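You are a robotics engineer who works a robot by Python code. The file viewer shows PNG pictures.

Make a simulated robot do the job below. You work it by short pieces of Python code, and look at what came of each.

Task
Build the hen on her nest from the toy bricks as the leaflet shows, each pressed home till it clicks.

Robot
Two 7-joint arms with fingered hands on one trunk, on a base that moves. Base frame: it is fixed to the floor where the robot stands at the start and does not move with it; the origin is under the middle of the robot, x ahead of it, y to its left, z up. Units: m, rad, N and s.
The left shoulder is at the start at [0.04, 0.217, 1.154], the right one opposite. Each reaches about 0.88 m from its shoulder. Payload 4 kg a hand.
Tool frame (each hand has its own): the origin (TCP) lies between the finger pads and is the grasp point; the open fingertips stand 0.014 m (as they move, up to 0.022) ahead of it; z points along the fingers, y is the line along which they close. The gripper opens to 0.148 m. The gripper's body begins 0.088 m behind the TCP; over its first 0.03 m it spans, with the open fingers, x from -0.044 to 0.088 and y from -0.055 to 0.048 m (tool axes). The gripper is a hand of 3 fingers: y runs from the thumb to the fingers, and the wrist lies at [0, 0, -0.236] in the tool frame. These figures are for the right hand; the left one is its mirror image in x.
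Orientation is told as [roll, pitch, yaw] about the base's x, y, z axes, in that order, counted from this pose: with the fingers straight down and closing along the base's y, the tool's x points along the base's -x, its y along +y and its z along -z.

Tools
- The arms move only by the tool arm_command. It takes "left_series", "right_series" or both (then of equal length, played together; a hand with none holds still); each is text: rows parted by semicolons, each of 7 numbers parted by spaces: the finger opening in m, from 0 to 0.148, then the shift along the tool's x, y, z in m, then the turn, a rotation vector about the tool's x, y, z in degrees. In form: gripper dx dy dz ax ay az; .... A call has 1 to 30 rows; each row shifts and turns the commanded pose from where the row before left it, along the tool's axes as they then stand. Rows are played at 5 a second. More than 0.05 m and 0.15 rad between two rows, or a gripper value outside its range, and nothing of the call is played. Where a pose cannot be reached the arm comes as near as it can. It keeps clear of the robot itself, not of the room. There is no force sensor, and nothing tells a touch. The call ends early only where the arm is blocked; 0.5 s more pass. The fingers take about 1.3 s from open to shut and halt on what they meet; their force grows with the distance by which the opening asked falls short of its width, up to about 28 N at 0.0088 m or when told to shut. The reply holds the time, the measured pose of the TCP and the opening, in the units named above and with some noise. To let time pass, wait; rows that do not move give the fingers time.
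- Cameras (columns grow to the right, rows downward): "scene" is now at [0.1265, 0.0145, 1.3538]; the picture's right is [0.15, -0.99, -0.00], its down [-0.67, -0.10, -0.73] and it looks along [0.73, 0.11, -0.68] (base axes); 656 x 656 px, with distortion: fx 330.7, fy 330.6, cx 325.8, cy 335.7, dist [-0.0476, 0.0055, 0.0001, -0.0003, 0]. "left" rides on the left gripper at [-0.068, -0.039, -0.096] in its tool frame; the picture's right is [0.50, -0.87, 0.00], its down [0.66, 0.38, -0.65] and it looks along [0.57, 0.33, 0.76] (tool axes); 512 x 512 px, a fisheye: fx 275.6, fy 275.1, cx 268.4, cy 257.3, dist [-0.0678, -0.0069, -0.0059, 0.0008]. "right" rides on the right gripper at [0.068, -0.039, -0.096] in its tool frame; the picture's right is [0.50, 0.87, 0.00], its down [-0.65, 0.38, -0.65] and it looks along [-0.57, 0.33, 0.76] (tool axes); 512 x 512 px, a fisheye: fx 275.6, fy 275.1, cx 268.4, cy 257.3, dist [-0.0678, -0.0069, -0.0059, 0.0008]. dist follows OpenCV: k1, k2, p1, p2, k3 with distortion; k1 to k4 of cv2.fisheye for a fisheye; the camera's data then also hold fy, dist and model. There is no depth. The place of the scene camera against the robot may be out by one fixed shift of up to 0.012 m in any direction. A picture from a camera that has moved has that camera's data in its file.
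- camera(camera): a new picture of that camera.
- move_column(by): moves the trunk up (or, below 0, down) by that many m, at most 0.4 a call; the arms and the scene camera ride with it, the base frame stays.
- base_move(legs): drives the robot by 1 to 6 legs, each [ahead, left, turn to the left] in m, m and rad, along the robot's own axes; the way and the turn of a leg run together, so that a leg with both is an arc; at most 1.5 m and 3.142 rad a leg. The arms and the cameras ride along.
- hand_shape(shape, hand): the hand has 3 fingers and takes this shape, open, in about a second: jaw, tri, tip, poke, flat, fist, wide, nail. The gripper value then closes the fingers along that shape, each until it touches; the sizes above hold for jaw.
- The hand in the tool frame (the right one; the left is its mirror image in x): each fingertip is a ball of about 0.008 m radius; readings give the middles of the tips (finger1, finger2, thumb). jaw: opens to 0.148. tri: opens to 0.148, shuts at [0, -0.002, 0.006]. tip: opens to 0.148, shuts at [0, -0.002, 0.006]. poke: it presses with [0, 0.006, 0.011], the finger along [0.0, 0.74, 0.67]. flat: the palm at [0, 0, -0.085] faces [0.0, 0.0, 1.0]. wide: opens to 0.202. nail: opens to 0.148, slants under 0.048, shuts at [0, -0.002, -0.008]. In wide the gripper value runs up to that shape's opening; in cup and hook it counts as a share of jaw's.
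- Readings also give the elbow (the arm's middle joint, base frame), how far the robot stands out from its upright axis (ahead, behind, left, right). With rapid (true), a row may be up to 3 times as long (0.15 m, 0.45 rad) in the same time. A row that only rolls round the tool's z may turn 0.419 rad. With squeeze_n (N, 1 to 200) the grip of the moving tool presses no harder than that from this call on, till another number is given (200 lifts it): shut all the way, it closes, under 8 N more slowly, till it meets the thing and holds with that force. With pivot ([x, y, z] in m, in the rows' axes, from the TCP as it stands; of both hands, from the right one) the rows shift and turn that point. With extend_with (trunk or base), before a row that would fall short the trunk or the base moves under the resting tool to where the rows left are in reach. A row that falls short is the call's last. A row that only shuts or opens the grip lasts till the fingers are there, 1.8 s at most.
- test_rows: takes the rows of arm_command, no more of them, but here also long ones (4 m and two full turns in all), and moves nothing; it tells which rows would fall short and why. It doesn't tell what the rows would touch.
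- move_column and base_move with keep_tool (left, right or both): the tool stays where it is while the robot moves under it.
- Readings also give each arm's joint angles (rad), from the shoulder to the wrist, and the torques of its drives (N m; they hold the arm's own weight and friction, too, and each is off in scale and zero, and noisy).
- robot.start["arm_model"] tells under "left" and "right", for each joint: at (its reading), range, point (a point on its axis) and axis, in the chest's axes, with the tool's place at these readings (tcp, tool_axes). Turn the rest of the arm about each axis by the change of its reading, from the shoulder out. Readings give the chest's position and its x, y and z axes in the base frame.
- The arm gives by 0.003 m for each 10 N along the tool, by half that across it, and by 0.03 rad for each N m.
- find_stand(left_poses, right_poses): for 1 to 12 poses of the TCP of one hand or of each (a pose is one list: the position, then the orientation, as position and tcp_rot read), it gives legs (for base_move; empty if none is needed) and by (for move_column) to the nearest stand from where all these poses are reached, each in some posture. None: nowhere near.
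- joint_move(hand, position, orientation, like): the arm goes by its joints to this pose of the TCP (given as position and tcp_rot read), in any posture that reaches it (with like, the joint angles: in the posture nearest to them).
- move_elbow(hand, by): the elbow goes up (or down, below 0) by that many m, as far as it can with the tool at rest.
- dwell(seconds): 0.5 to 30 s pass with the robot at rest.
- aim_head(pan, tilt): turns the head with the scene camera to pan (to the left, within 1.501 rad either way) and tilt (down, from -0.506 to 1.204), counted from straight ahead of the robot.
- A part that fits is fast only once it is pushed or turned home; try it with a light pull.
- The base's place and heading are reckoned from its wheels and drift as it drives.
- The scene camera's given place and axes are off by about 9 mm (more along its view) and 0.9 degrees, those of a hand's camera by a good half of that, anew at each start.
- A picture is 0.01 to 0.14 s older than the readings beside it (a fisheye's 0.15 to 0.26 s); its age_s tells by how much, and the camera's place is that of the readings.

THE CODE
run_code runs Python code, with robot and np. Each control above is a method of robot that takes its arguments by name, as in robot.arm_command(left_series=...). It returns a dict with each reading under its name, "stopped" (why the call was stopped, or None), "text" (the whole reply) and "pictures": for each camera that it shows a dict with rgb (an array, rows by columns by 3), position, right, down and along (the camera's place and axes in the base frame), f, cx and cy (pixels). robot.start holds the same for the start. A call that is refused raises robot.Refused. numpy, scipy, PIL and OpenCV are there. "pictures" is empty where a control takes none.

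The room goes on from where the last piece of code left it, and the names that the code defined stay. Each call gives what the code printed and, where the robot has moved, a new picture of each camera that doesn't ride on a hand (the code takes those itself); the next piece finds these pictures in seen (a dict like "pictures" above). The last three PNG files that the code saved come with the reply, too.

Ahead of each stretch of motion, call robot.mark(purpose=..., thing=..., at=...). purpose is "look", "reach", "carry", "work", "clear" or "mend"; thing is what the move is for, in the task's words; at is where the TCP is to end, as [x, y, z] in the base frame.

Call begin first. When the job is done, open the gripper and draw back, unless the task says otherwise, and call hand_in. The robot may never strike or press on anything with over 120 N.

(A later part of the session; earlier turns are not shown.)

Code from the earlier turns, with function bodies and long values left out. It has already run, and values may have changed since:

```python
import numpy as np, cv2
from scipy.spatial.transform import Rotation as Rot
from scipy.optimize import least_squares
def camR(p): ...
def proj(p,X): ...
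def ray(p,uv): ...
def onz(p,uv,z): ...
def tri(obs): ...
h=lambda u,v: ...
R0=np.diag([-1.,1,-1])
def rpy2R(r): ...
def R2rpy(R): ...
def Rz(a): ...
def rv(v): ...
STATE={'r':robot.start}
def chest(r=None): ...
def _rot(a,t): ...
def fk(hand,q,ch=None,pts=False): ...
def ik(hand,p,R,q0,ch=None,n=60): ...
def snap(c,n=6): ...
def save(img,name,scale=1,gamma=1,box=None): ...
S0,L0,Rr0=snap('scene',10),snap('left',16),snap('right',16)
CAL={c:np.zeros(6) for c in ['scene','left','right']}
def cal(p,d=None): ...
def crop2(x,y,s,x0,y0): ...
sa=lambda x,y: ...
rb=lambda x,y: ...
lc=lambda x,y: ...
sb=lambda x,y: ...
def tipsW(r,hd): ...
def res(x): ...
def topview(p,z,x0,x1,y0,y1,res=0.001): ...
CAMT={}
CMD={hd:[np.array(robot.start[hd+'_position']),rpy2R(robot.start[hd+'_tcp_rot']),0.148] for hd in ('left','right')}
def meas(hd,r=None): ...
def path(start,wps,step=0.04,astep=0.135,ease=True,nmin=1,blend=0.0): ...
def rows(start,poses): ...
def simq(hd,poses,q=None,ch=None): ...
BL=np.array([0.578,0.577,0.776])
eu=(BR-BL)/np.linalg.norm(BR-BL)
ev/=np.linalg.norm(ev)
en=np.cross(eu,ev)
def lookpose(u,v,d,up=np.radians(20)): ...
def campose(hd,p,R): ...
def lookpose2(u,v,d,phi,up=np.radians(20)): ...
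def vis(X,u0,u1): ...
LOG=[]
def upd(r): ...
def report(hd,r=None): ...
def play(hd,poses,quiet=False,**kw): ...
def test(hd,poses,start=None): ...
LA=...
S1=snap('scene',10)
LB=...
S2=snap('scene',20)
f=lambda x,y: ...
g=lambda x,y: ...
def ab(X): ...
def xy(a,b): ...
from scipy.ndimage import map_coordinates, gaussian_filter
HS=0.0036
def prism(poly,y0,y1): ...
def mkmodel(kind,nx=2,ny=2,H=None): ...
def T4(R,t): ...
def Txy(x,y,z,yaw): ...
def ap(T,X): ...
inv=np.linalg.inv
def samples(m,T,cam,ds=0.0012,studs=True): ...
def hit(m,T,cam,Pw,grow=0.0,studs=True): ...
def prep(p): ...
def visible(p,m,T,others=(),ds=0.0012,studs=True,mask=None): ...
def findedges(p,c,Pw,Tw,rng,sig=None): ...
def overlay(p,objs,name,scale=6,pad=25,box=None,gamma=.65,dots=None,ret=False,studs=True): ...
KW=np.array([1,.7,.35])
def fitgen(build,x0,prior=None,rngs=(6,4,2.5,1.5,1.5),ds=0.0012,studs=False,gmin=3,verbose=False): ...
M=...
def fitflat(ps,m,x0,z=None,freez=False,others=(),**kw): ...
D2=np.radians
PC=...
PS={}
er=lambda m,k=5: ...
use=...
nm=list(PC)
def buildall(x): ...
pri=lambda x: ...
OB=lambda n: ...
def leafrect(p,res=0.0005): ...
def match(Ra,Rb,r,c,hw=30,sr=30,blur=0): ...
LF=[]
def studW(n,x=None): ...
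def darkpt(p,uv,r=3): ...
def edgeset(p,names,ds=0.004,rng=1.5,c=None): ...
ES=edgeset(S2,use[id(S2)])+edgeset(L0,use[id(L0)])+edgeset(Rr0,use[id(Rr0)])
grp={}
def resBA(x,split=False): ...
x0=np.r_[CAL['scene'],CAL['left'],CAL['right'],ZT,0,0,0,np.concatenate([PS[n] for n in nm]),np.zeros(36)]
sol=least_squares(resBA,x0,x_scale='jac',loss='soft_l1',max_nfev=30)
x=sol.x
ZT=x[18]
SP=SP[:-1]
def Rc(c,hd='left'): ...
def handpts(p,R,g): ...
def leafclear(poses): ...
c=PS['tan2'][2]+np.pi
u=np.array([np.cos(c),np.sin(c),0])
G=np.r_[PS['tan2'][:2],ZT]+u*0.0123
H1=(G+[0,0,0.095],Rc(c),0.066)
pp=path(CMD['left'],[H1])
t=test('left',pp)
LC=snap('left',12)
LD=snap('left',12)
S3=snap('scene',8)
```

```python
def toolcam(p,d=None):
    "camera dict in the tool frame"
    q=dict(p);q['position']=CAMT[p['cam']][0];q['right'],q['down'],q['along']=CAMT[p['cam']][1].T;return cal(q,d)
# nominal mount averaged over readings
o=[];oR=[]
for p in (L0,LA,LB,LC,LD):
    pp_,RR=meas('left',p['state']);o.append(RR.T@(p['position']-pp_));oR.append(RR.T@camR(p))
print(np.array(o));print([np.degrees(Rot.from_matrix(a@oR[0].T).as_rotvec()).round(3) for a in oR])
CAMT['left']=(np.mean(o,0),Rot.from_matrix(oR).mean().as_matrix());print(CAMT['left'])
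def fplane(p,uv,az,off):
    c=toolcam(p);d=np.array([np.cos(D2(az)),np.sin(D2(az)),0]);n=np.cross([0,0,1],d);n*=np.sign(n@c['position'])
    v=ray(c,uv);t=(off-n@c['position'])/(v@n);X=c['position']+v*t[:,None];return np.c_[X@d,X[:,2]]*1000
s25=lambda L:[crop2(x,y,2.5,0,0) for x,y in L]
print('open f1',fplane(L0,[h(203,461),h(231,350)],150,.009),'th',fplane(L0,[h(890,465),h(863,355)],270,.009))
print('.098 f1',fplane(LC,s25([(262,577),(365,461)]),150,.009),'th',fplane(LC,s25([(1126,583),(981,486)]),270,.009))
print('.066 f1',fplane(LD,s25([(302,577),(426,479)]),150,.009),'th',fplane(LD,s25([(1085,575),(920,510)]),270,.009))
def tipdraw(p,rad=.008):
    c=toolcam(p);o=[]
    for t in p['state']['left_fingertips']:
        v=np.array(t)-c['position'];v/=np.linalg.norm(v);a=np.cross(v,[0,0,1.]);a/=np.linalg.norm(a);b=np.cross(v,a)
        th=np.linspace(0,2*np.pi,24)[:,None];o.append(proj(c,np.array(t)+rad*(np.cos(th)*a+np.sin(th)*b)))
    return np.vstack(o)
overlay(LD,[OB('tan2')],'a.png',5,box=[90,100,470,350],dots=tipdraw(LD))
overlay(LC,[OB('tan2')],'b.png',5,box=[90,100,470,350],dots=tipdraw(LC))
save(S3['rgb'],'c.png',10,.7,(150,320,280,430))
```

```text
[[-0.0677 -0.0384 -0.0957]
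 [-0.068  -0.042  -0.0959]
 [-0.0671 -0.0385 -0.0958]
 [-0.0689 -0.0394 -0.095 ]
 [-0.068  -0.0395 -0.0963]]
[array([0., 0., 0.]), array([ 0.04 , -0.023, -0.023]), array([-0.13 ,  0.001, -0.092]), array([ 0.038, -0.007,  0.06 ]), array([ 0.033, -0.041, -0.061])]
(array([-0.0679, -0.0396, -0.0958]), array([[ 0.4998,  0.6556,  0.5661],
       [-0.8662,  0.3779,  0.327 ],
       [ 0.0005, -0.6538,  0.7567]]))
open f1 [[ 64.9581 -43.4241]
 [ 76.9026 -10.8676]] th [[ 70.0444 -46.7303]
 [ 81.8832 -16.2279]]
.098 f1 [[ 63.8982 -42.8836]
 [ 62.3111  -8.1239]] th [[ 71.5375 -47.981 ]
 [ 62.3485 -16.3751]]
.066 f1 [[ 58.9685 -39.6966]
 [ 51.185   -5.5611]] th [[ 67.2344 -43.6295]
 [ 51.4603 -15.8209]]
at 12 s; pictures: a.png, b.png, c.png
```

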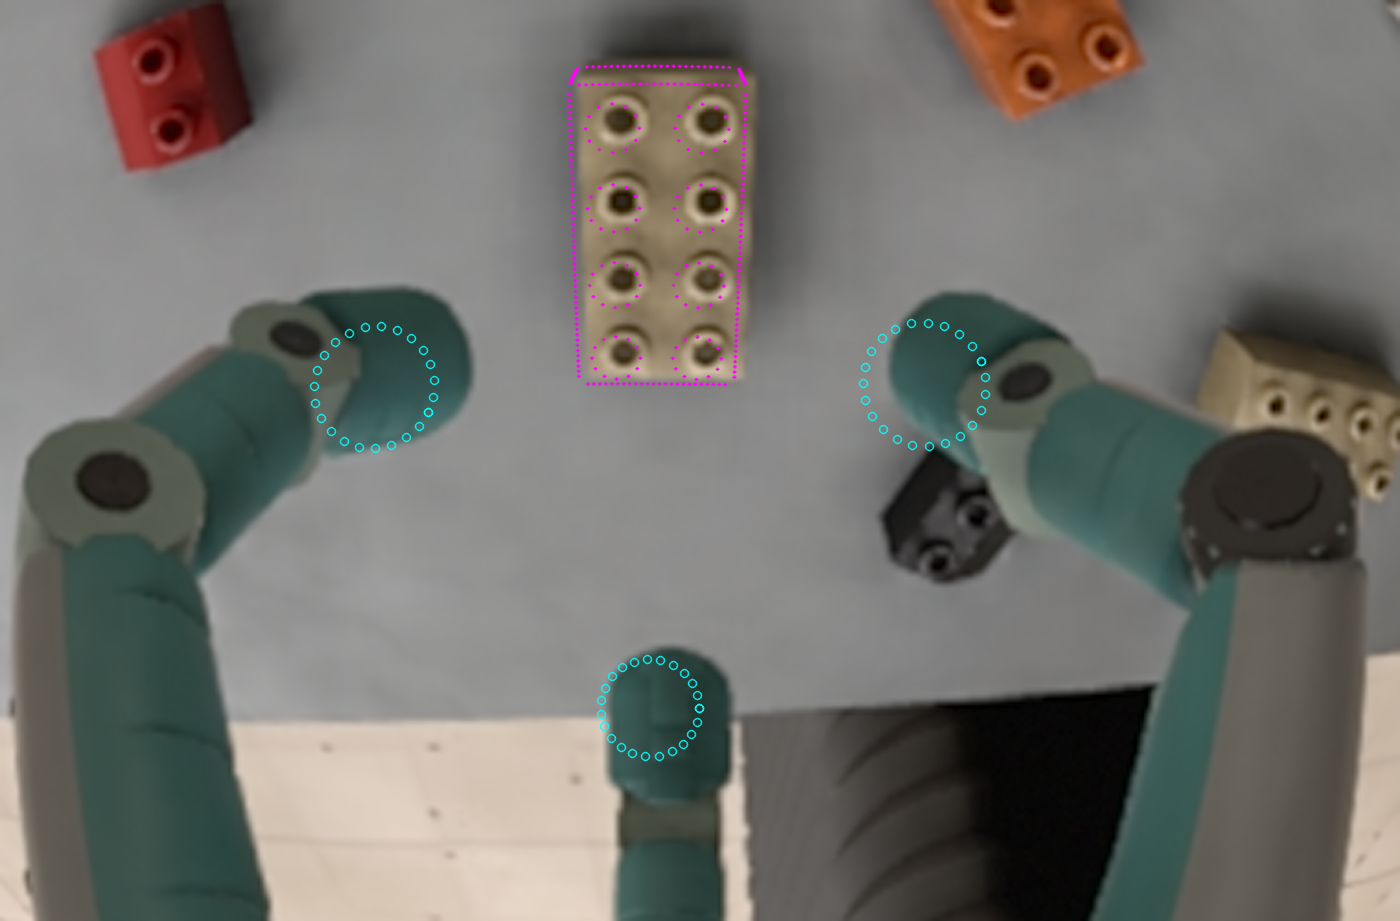

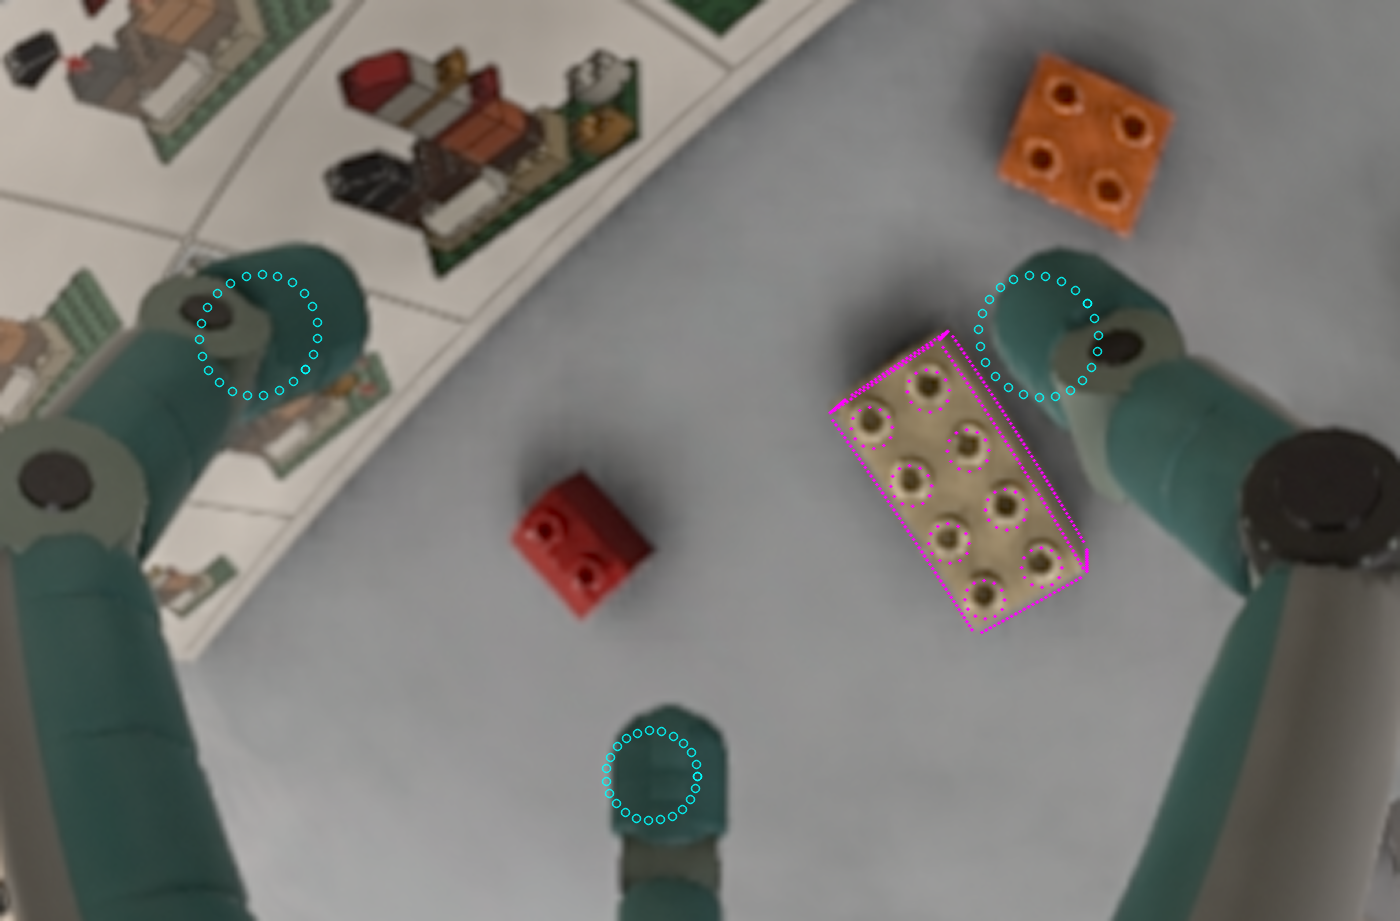

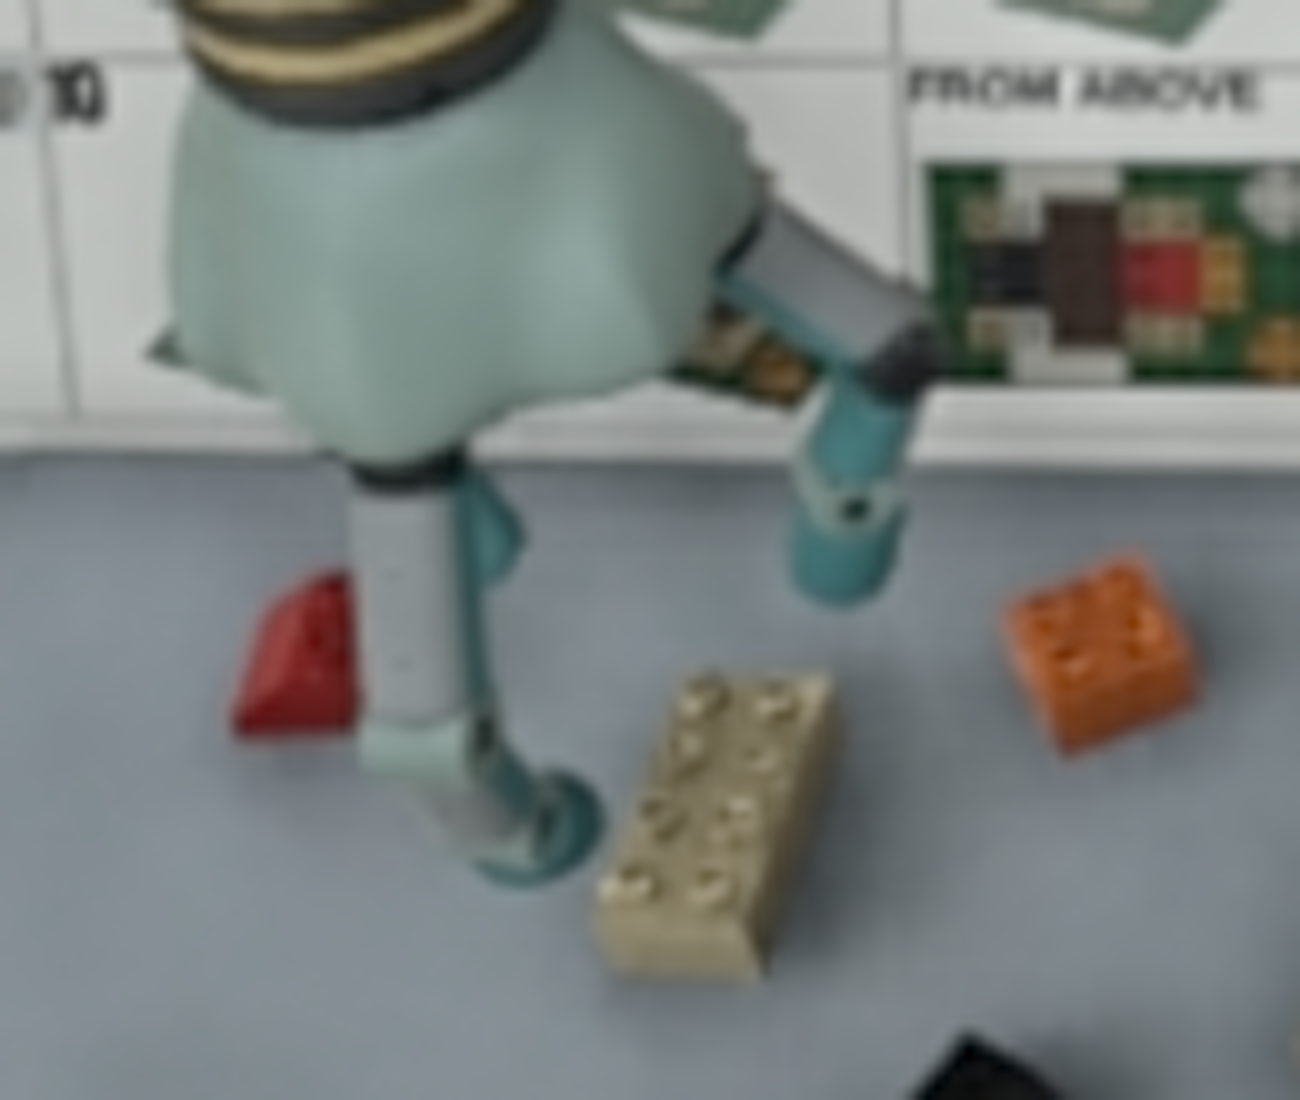

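```python
def fingermask(p,grow=0.002):
    "0 where the left hand hides the view"
    c=toolcam(p);mk=np.zeros((512,512),np.uint8);cv2.circle(mk,(268,257),265,1,-1)
    cv2.fillPoly(mk,[np.array([(180,800),(400,790),(540,755),(700,775),(900,785),(1024,600),(1024,1024),(180,1024)])//2],0)
    for k,t in enumerate(p['state']['left_fingertips']):
        t=np.array(t);r=np.hypot(t[0],t[1]);d=np.r_[t[:2]/r,0]
        if k<2: j2=(np.interp(r,[.008,.041,.058,.082],[.046,.060,.065,.066]),-.042);j3=(np.interp(r,[.008,.041,.058,.082],[.024,.053,.064,.078]),np.interp(r,[.008,.041,.082],[-.003,-.007,-.012]))
        else: j2=(np.interp(r,[.008,.041,.058,.082],[.052,.066,.070,.070]),-.044);j3=(np.interp(r,[.008,.041,.058,.082],[.024,.051,.062,.081]),np.interp(r,[.008,.041,.082],[-.011,-.014,-.015]))
        ch=[(d*.038+[0,0,-.092],.012),(d*j2[0]+[0,0,j2[1]],.012),(d*j3[0]+[0,0,j3[1]],.0105),(t,.009)]
        for (a,ra),(b,rb_) in zip(ch[:-1],ch[1:]):
            for s in np.linspace(0,1,10):
                X=a+(b-a)*s;rad=ra+(rb_-ra)*s+grow;v=X-c['position'];v/=np.linalg.norm(v);e1=np.cross(v,[0,0,1.]);e1/=np.linalg.norm(e1);e2=np.cross(v,e1);th=np.linspace(0,2*np.pi,16)[:,None]
                cv2.fillPoly(mk,[np.round(proj(c,X+rad*(np.cos(th)*e1+np.sin(th)*e2))).astype(np.int32)],0)
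    return mk
for p in (LC,LD):p['mask']=er(fingermask(p),7)
f3=lambda x,y:crop2(x,y,1400/380,90,100)
TP=[(LD,0,f3(400,360)),(LD,2,f3(962,364)),(LD,1,f3(669,708)),(LC,0,f3(298,315)),(LC,2,f3(1066,318)),(LC,1,f3(669,765))]
def studobs(p,n,r=4,T=None):
    m,T0=OB(n);T=T0 if T is None else T;uv=proj(cal(p),ap(T,np.c_[m['studs'],np.full(len(m['studs']),m['H']+.002)]));o=[]
    for i,u in enumerate(uv):
        if 8<u[0]<504 and 8<u[1]<504 and p['mask'][int(u[1]),int(u[0])]: o.append((p,n,i,darkpt(p,u,r)))
    return o
SP2=SP+sum([studobs(LD,n,5) for n in ('tan2','or1','reds')]+[studobs(LC,n,3) for n in ('tan2','or1','reds')]+[studobs(L0,n,2) for n in ('tan1','tan2','or1')],[])
def runBA(pics,SPx,ESx,wl=1.):
    def rs(x,split=False):
        D={'scene':x[0:6],'left':x[6:12],'right':x[12:18]};zt=x[18];n=en+x[19]*eu+x[20]*ev;n=n/np.linalg.norm(n);d0=n@(BL+.2*eu+.15*ev)+x[21]
        Y=dict(zip(nm,x[22:22+3*len(nm)].reshape(-1,3)));pe=x[22+3*len(nm):].reshape(-1,6);TT={k:Txy(y[0],y[1],zt,y[2]) for k,y in Y.items()}
        cs={id(p):cal(p,D[p['cam']]+pe[i]) for i,p in enumerate(pics)};o=[[],[],[],[]]
        for a,b,ua,ub in grp.values():
            ca=cs[id(a)];v=ray(ca,ua);X=ca['position']+v*((d0-n@ca['position'])/(v@n))[:,None];o[0].append((proj(cs[id(b)],X)-ub).ravel())
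        for p,nn,i,uv in SPx:
            m=M[PC[nn][0]];o[1].append((proj(cs[id(p)],ap(TT[nn],[[*m['studs'][i],m['H']+.002]]))[0]-uv))
        for p,nn,P,e,no,w in ESx:o[2].append(((proj(cs[id(p)],ap(TT[nn],P))-e)*no).sum(1)*w)
        tc=toolcam(LD,D['left'])
        for p,k,uv in TP:o[3].append(proj(tc,p['state']['left_fingertips'][k])[0]-uv)
        o=[np.concatenate(k) for k in o]
        if split:return o
        return np.r_[o[0]/.8*wl,o[1]/.6,o[2]/.8,o[3]/1.3,pri(x)/3,(pe/np.r_[[.0007]*3,[.001]*3]).ravel()]
    x0=np.r_[CAL['scene'],CAL['left'],CAL['right'],ZT,0,0,0,np.concatenate([PS[n] for n in nm]),np.zeros(6*len(pics))]
    sol=least_squares(rs,x0,x_scale='jac',loss='soft_l1',max_nfev=25);x=sol.x
    print(x[:18].reshape(3,6),x[18:22],[np.abs(o).mean().round(2) for o in rs(x,True)],rs(x,True)[3].round(1));print(x[22+3*len(nm):].reshape(-1,6)*1000)
    print(np.sqrt(np.diag(np.linalg.pinv(sol.jac.T@sol.jac)))[:19]);return x
def takeBA(x):
    global ZT
    for i,c in enumerate(['scene','left','right']):CAL[c]=x[6*i:6*i+6].copy()
    ZT=x[18]
    for n,y in zip(nm,x[22:22+3*len(nm)].reshape(-1,3)):PS[n]=y.copy()
x=runBA([S1,S2,L0,Rr0,LA,LB,LC,LD],SP2,ES);takeBA(x)
overlay(LD,[OB('tan2'),OB('or1'),OB('reds')],'a.png',5,box=[90,60,470,350],dots=tipdraw(LD,.009))
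save(LD['rgb']*(.5+.5*fingermask(LD)[...,None]),'b.png',2,.6)
```

```text
[[ 0.02   -0.0055 -0.0023  0.001  -0.0016  0.005 ]
 [-0.0021  0.0063 -0.0091  0.0092 -0.0011 -0.0041]
 [ 0.0011 -0.0017 -0.0038  0.003   0.011  -0.0034]] [0.7801 0.0011 0.0094 0.0002] [np.float64(0.12), np.float64(0.37), np.float64(0.35), np.float64(1.53)] [ 0.4  2.3 -2.9  0.7  1.1 -3.9 -3.6  0.  -0.9  0.4  1.3 -0.7]
[[ 0.0666  0.3045  0.1483 -0.2878  0.256   0.3226]
 [-0.0094 -0.3511 -0.1664  0.3018 -0.2772 -0.2616]
 [ 0.3548  0.5893 -1.3368  0.1214  0.132   0.1263]
 [ 0.0562 -0.0802 -0.1301  0.1041  0.1852 -0.1125]
 [-0.1926  1.461  -0.0547 -0.2061 -0.0355 -0.3412]
 [ 1.2818 -0.9518  0.0893 -0.0074  0.5622 -0.1947]
 [ 0.4236 -0.157   0.0687 -0.088   0.2049 -0.3133]
 [-0.7721 -1.0178 -0.1979  0.4162 -0.958   1.0296]]
[0.0019 0.0021 0.0014 0.0027 0.0024 0.0022 0.0006 0.0005 0.0007 0.0026 0.0028 0.0021 0.0018 0.0016 0.0013 0.0022 0.0027 0.0024 0.001 ]
at 12 s; pictures: a.png, b.png
```

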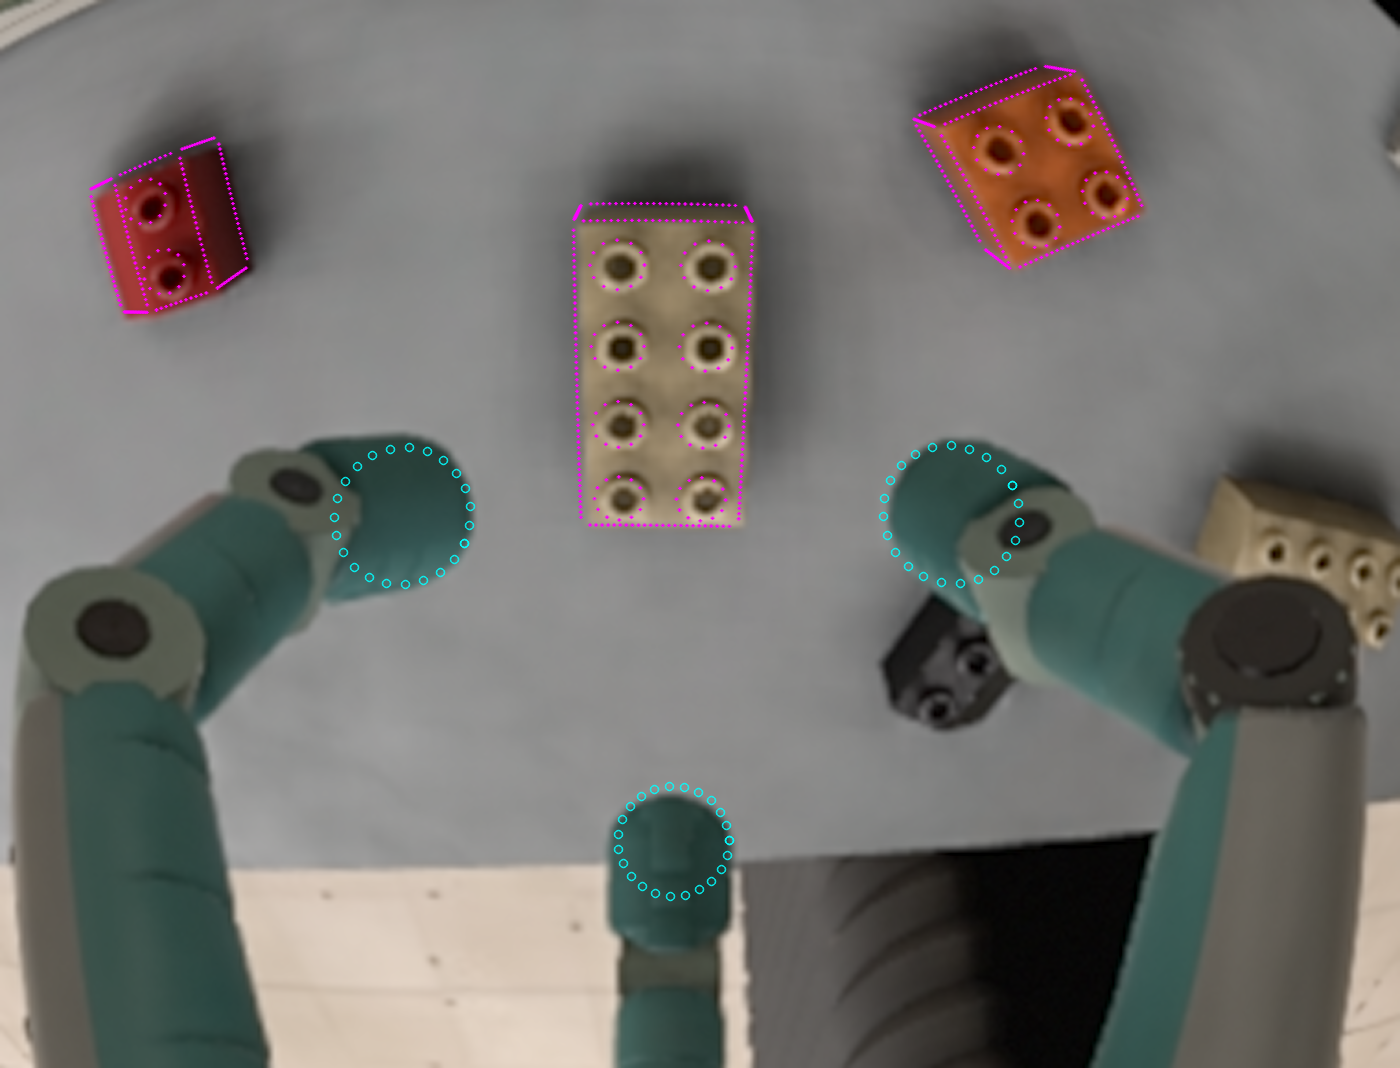

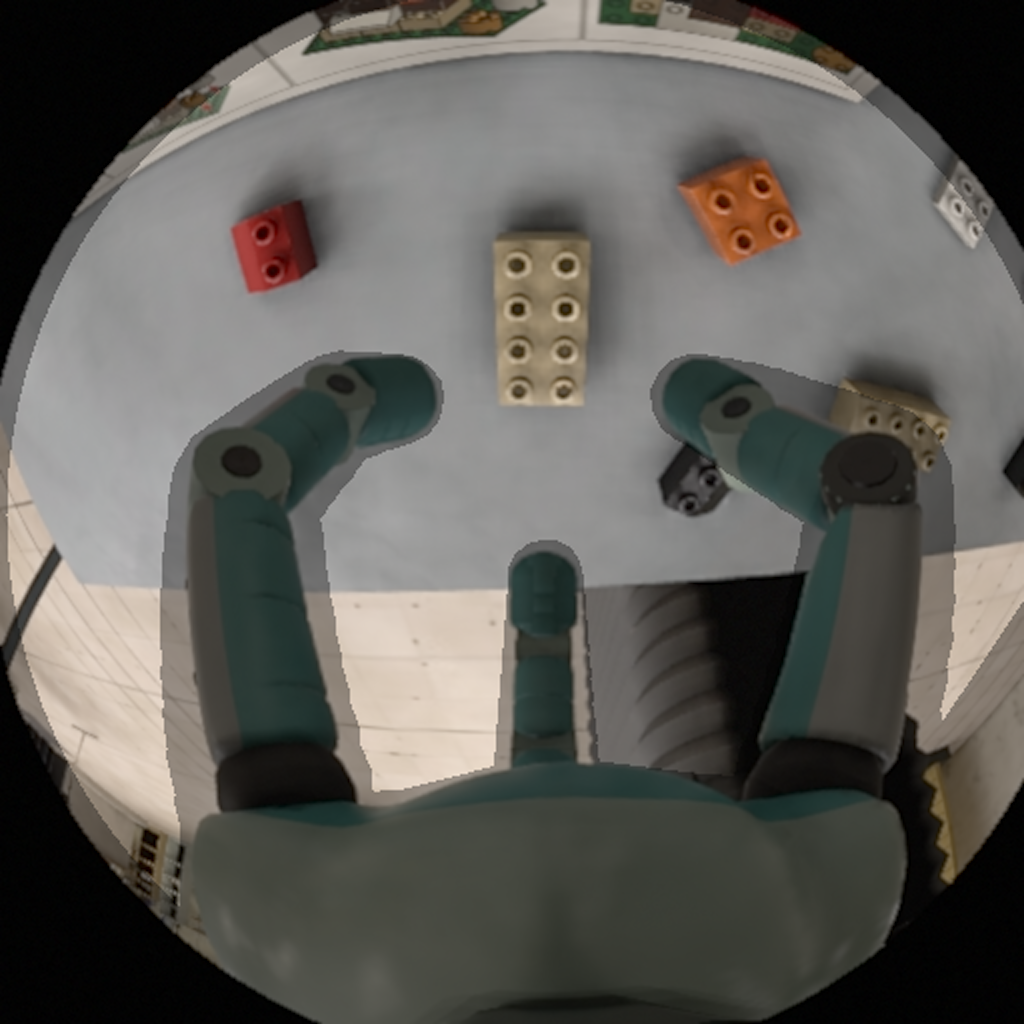

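```python
def shot(n=12):
    p=snap('left',n);p['mask']=er(fingermask(p),3);return p
def toolT(p):
    "tool pose that belongs to this picture's camera data"
    R=camR(p)@CAMT['left'][1].T;return T4(R,p['position']-R@CAMT['left'][0])
def move(wps,hd='left',check=True,**kw):
    pk={k:kw.pop(k) for k in ('step','astep','ease','nmin','blend') if k in kw}
    pp=path(CMD[hd],wps,**pk)
    if check:
        t=test(hd,pp[:30])
        if 'every row' not in t: raise RuntimeError(t)
    return play(hd,pp,**kw)
xx,info=fitflat([LD],M['b24'],PS['tan2'],freez=True,studs=True);print(xx,info)
PS['tan2']=xx[:3]
c=PS['tan2'][2]+np.pi; u=np.array([np.cos(c),np.sin(c),0])
G=np.r_[PS['tan2'][:2],ZT]+u*0.0123
move([(G+[0,0,0.045],Rc(c),0.060)],step=0.025)
LE=shot()
xx,info=fitflat([LE],M['b24'],PS['tan2'],freez=True,studs=True);print(xx,info,toolT(LE)[:3,3])
overlay(LE,[(M['b24'],Txy(xx[0],xx[1],xx[3],xx[2]))],'a.png',7,50,dots=tipdraw(LE,.009))
```

```text
[0.5094 0.2733 0.0849 0.7791] {'n': 291, 'med': 0.148, 'inl': 0.92, 'sd': array([0.0001, 0.0001, 0.0025, 0.0003])}
left t 12.9 p [0.4971 0.271  0.8281] rpy [ 0.   -0.06 34.84] err mm [ 0.   -1.24  3.02] deg [ 0.03 -0.05 -0.03] w 0.0587 stopped None
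[0.5101 0.2738 0.0715 0.7778] {'n': 296, 'med': 0.168, 'inl': 0.93, 'sd': array([0.0001, 0.    , 0.002 , 0.0002])} [0.4972 0.2721 0.8278]
at 13 s; pictures: scene, a.png
```

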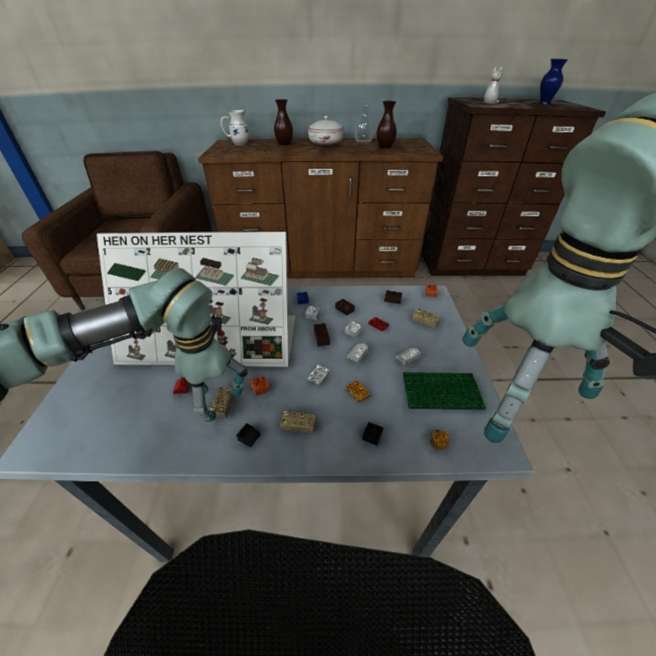

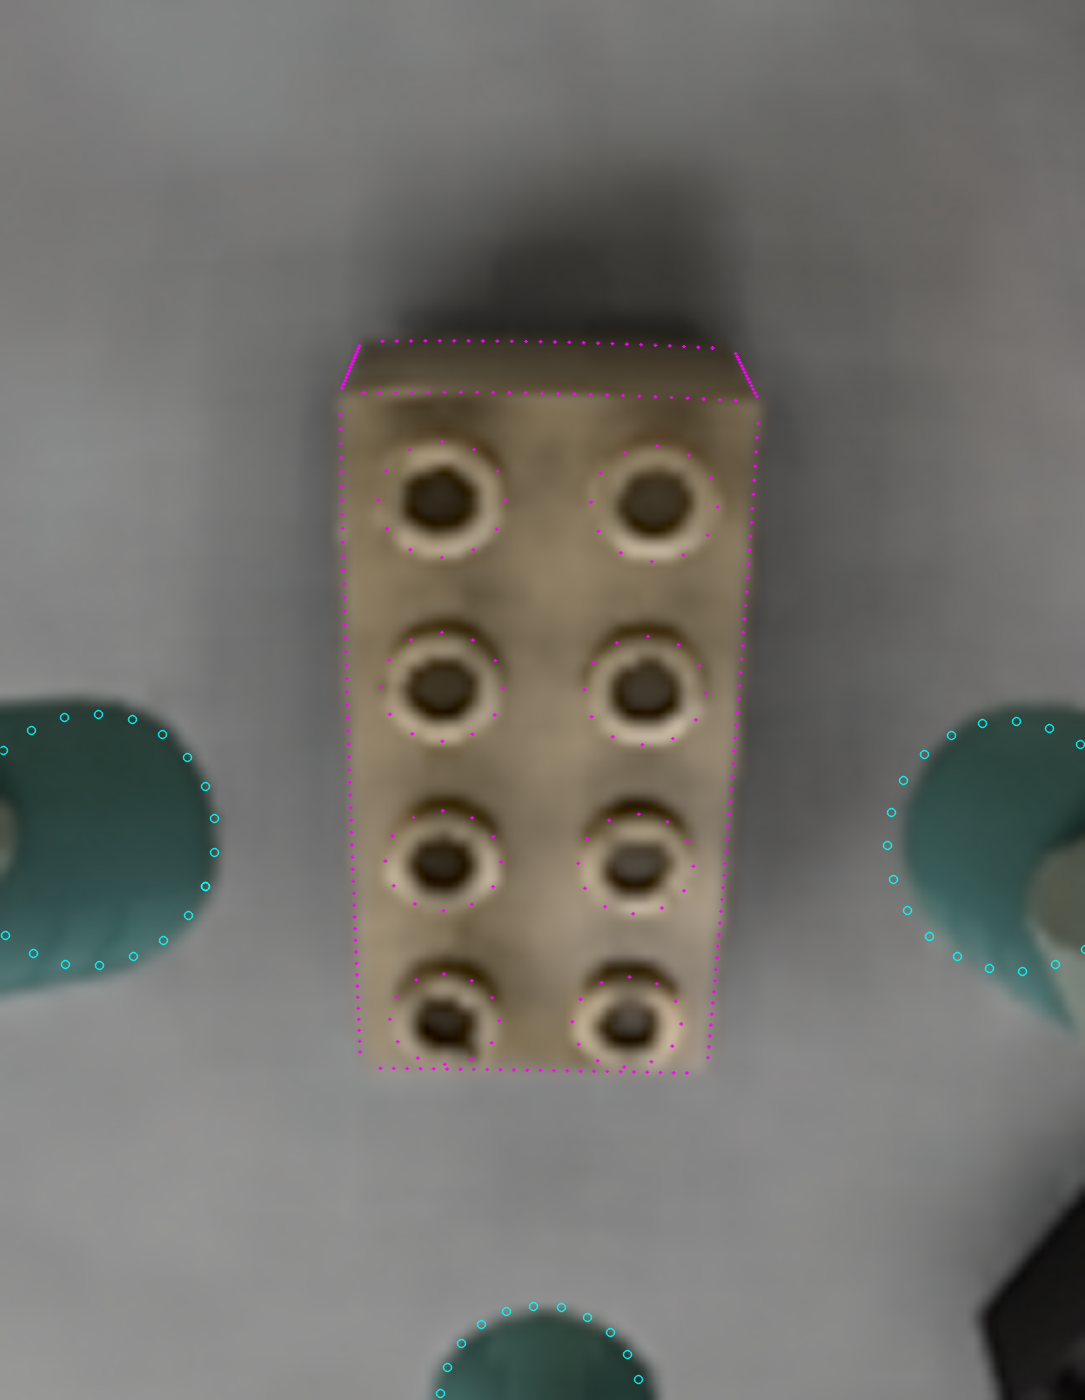

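```python
PS['tan2']=xx[:3]
c=PS['tan2'][2]+np.pi; u=np.array([np.cos(c),np.sin(c),0])
G=np.r_[PS['tan2'][:2],xx[3]]+u*0.0123
err=toolT(LE)[:3,3]-CMD['left'][0];print(err)
tgt=G+[0,0,0.021]-err*[.5,.5,1]
move([(tgt,Rc(c),0.054)],step=0.013)
LF1=shot();print(STATE['r']['left_fingertips'])
xx,info=fitflat([LF1],M['b24'],PS['tan2'],freez=True,studs=True);print(xx,info,toolT(LF1)[:3,3])
Tb=Txy(xx[0],xx[1],xx[3],xx[2]);print('tips in brick frame',ap(inv(Tb)@toolT(LF1),STATE['r']['left_fingertips'])*1000)
overlay(LF1,[(M['b24'],Tb)],'a.png',7,50,dots=tipdraw(LF1,.009))
```

```text
[ 0.0001 -0.0001  0.0027]
left t 13.9 p [0.4946 0.2736 0.7965] rpy [ 0.06 -0.06 33.98] err mm [-3.12  0.61  0.43] deg [ 0.08 -0.02 -0.12] w 0.0551 stopped None
[[-0.0302, 0.0168, 0.0044], [0.0307, 0.0169, 0.0049], [-0.0003, -0.0352, 0.0066]]
[0.5083 0.2737 0.0695 0.7768] {'n': 275, 'med': 0.15, 'inl': 0.97, 'sd': array([0.0001, 0.    , 0.0018, 0.0002])} [0.4953 0.2739 0.7965]
tips in brick frame [[  4.6836  30.8077  15.2915]
 [-48.089    0.4105  14.9255]
 [  4.8215 -29.1737  13.0408]]
at 14 s; pictures: scene, a.png
```

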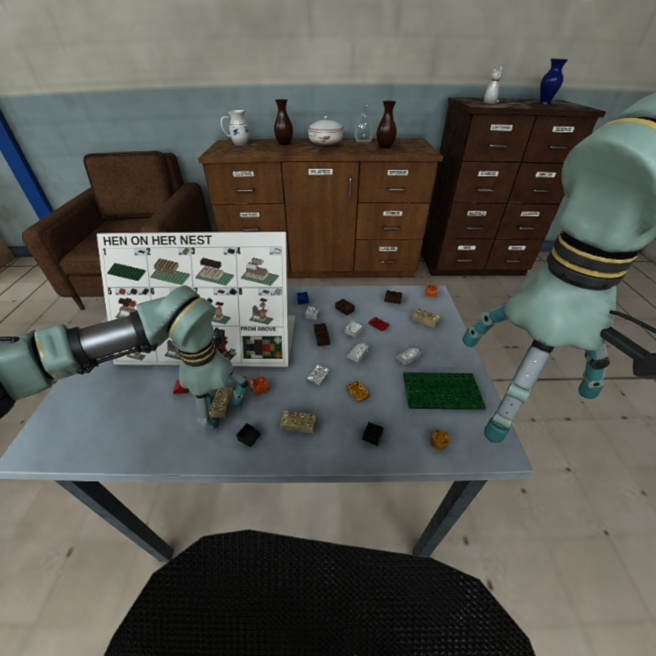

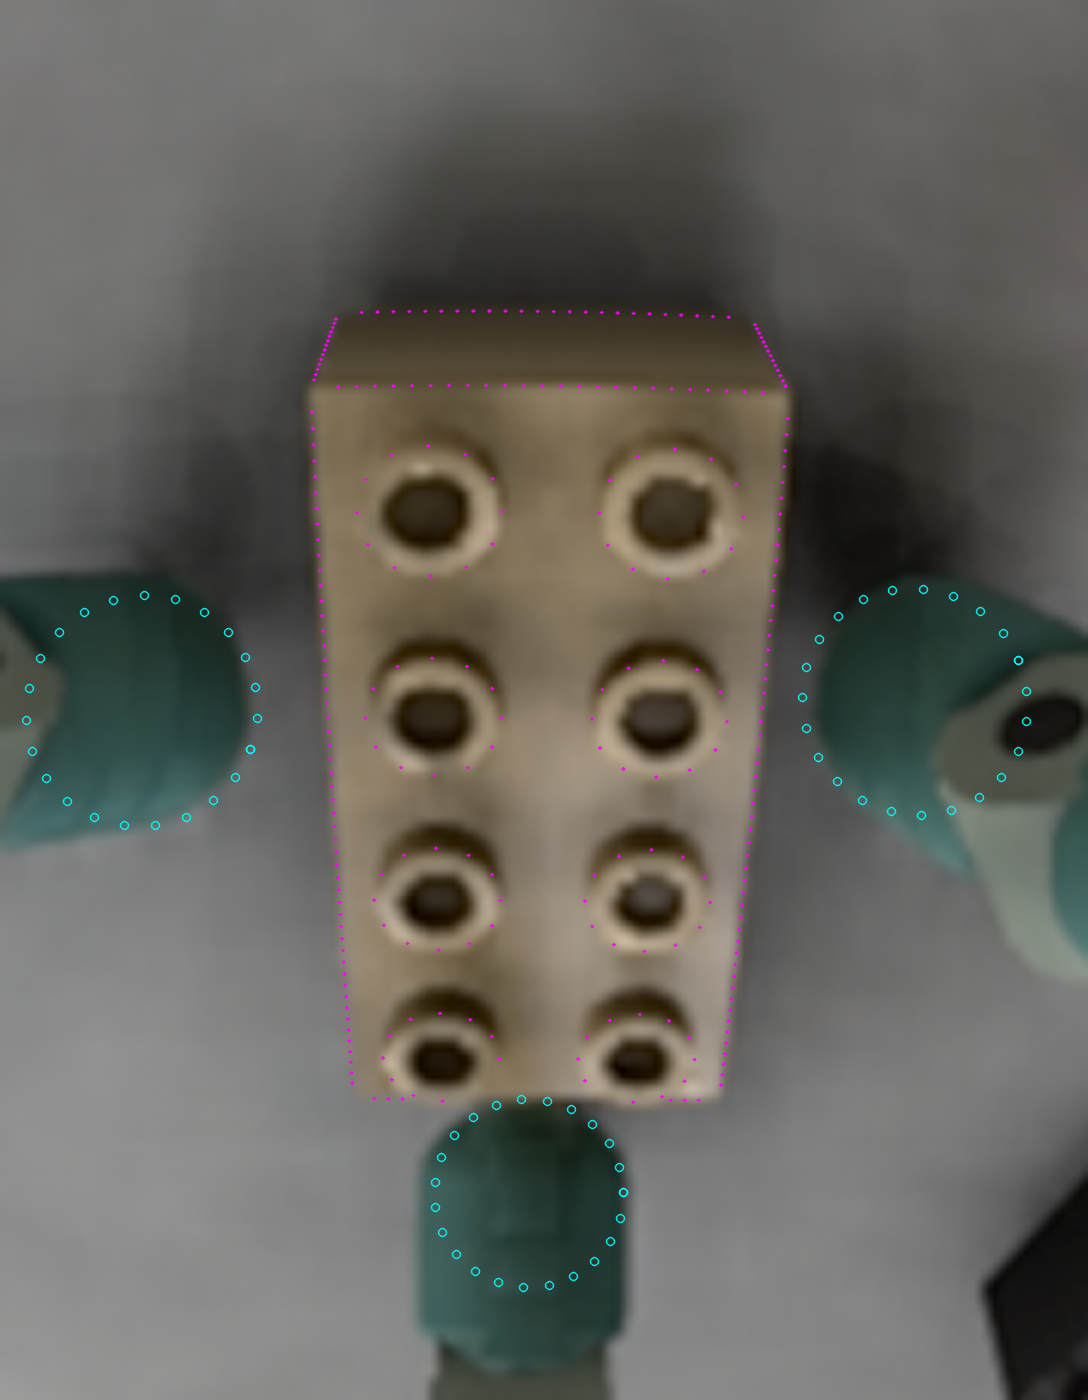

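```python
def grip(g,n=1,hd='left',**kw):
    p,R,g0=CMD[hd];r=play(hd,[(p,R,g)]*n,**kw);print(r[hd+'_fingertips']);return r
grip(0.032)
LG=shot()
def fit6(p,m,T0,others=(),sig=(.003,.003,.003,.05,.05,.05),c=None,**kw):
    c=c or cal(p);ctr=np.array([0,0,m['H']/2])
    def TT(x): R=rv(x[3:]);return T0@T4(R,x[:3]+ctr-R@ctr)
    x,info=fitgen(lambda x:[(p,c,[(m,TT(x),1)]+[(a,b,0) for a,b in others])],np.zeros(6),lambda x:x/np.array(sig),studs=True,**kw)
    return TT(x),x,info
Tb2,x,info=fit6(LG,M['b24'],Tb);print(x[:3]*1000,np.degrees(x[3:]),info)
print('tips in brick frame',ap(inv(Tb2)@toolT(LG),STATE['r']['left_fingertips'])*1000)
overlay(LG,[(M['b24'],Tb2)],'a.png',7,50,dots=tipdraw(LG,.009))
print(STATE['r']['left_joint torques'],LOG[-2]['left_joint torques'])
```

```text
left t 15.4 p [0.4945 0.2738 0.7965] rpy [ 0.06  0.   34.21] err mm [-3.22  0.81  0.43] deg [0.05 0.03 0.11] w 0.0344 stopped None
[[-0.017, 0.0146, 0.0041], [0.0126, 0.0074, 0.0024], [0.0001, -0.0231, 0.0052]]
[0.1629 0.3756 7.085 ] [-8.1326  5.7798  2.2475] {'n': 134, 'med': 0.207, 'inl': 0.79, 'sd': array([0.0002, 0.0001, 0.0004, 0.0091, 0.0118, 0.0035])}
tips in brick frame [[ -5.0862  22.2949  11.1882]
 [-27.82     2.2415   7.7347]
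 [ -2.2317 -18.4831   4.5611]]
[17.39, 3.59, 7.95, 0.23, 0.0, -0.03, -0.02] [16.99, 4.28, 7.94, 0.87, -0.09, -0.17, 0.01]
at 15 s; pictures: scene, a.png
```

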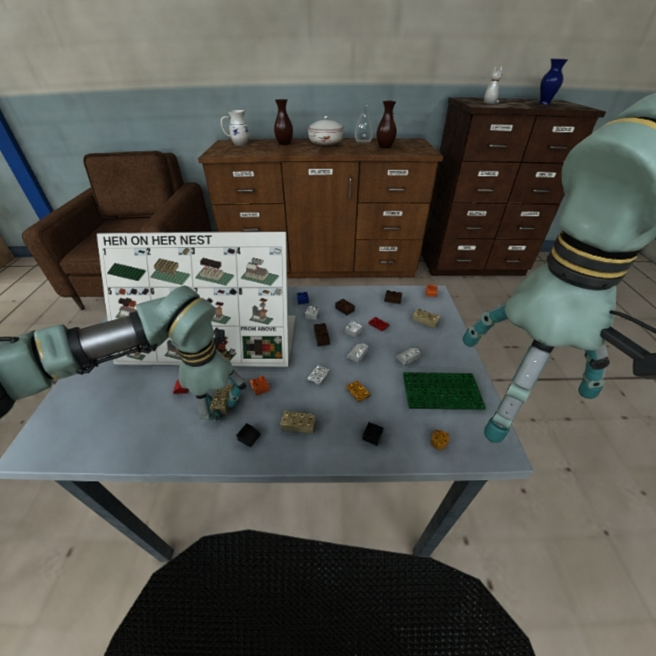

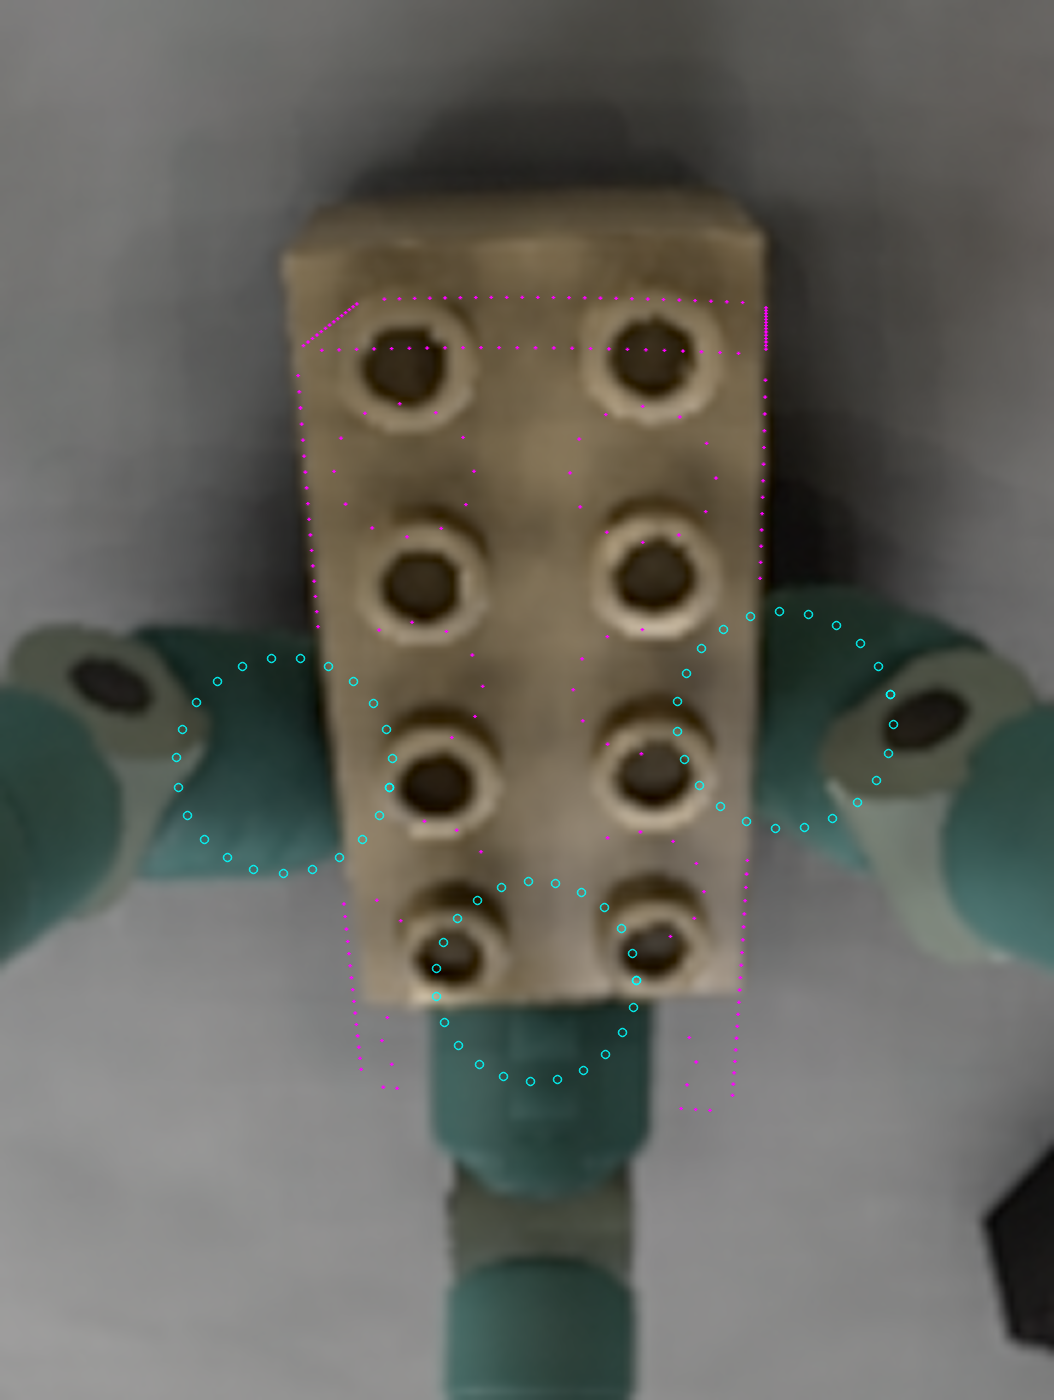

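```python
RH=0.0029
_samples0=samples
def samples(m,T,cam,ds=0.0012,studs=True):
    P,Tg,K=_samples0(m,T,cam,ds,studs)
    if studs:
        t=np.arange(10)*np.pi/5;S_=m['studs']
        P2=np.array([[sx+RH*np.cos(a),sy+RH*np.sin(a),m['H']+HS] for sx,sy in S_ for a in t]);T2=np.array([[-np.sin(a),np.cos(a),0] for s in S_ for a in t])
        P,Tg,K=np.vstack([P,P2]),np.vstack([Tg,T2]),np.r_[K,np.full(len(P2),3)]
    return P,Tg,K
KW=np.array([1,.7,.3,.7])
def gradimg(p):
    if 'gx' not in p:
        a=cv2.GaussianBlur(prep(p),(0,0),1.0);p['gx']=cv2.Sobel(a,cv2.CV_32F,1,0,ksize=3)/8;p['gy']=cv2.Sobel(a,cv2.CV_32F,0,1,ksize=3)/8
    return p['gx'],p['gy']
def score(p,c,Pw,Tw,cap=14):
    uv=proj(c,Pw);t=proj(c,Pw+Tw*1e-4)-uv;t/=np.linalg.norm(t,axis=1)[:,None]+1e-12
    gx,gy=gradimg(p);U=uv.astype(np.float32)[None]
    a=cv2.remap(gx,U[...,0],U[...,1],cv2.INTER_LINEAR)[0];b=cv2.remap(gy,U[...,0],U[...,1],cv2.INTER_LINEAR)[0]
    gn=np.linalg.norm(-a*t[:,1:2]+b*t[:,0:1],axis=1);gt=np.linalg.norm(a*t[:,0:1]+b*t[:,1:2],axis=1)
    return np.clip(gn-.7*gt,-cap/2,cap).mean()
def search(p,m,T0,dx=.008,dy=.008,da=6,others=(),c=None,st=.001,sa=2.,dz=0,studs=True):
    c=c or cal(p);q=dict(p);q.update({k:c[k] for k in ('position','right','down','along')});q['cam']='none'
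    P,Tg,K=visible(q,m,T0,others,0.002 if m['nx']<6 else .005,studs);best=(-1e9,None,None)
    for a in np.arange(-da,da+.01,sa):
      for z in np.arange(-dz,dz+1e-6,.002):
        for x in np.arange(-dx,dx+1e-6,st):
            for y in np.arange(-dy,dy+1e-6,st):
                T=T0@Txy(x,y,z,D2(a));s=score(p,c,ap(T,P),Tg@T[:3,:3].T)
                if s>best[0]:best=(s,T,(round(x*1e3,1),round(y*1e3,1),round(z*1e3,1),a))
    return best
# check stud geometry on the two close pictures of the brick lying on the table
for HS_,RH_ in ((.0030,.0029),(.0036,.0029),(.0042,.0029),(.0048,.0029),(.0036,.0027),(.0036,.0031)):
    HS,RH=HS_,RH_
    print(HS,RH,[(lambda r:(r[0].round(4).tolist(),r[1]['med']))(fitflat([p],M['b24'],PS['tan2'],freez=True,studs=True)) for p in (LE,LF1)])
HS,RH=.0036,.0029
s,Ts,d=search(LG,M['b24'],Tb,dx=.016,dy=.004);print(s,d)
Tb2,x,info=fit6(LG,M['b24'],Ts,rngs=(3,2,1.5,1.2));print(x[:3]*1000,np.degrees(x[3:]),info)
print('tips in brick frame',ap(inv(Tb2)@toolT(LG),STATE['r']['left_fingertips'])*1000)
overlay(LG,[(M['b24'],Tb2)],'a.png',7,50,dots=tipdraw(LG,.009))
```

```text
0.003 0.0029 [([0.51, 0.2738, 0.0715, 0.7783], 0.174), ([0.5083, 0.2737, 0.069, 0.7773], 0.224)]
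0.0036 0.0029 [([0.5101, 0.2738, 0.0719, 0.778], 0.145), ([0.5083, 0.2737, 0.0694, 0.7769], 0.167)]
0.0042 0.0029 [([0.5101, 0.2738, 0.072, 0.7777], 0.14), ([0.5083, 0.2737, 0.0701, 0.7766], 0.143)]
0.0048 0.0029 [([0.5101, 0.2738, 0.072, 0.7774], 0.154), ([0.5083, 0.2737, 0.0709, 0.7762], 0.183)]
0.0036 0.0027 [([0.5101, 0.2738, 0.0721, 0.7781], 0.154), ([0.5084, 0.2737, 0.0696, 0.7771], 0.162)]
0.0036 0.0031 [([0.51, 0.2738, 0.0718, 0.7777], 0.178), ([0.5083, 0.2737, 0.0696, 0.7768], 0.182)]
7.662887429287496 (np.float64(7.0), np.float64(1.0), np.float64(0.0), np.float64(4.0))
[1.0726 0.5776 4.187 ] [ 0.8069  2.7785 -1.4579] {'n': 271, 'med': 0.143, 'inl': 0.94, 'sd': array([0.0001, 0.0001, 0.0002, 0.0076, 0.0039, 0.0021])}
tips in brick frame [[-12.9288  21.4541  10.5664]
 [-35.917    1.4131  11.4536]
 [-10.6467 -19.8917  10.0889]]
at 15 s; pictures: a.png
```

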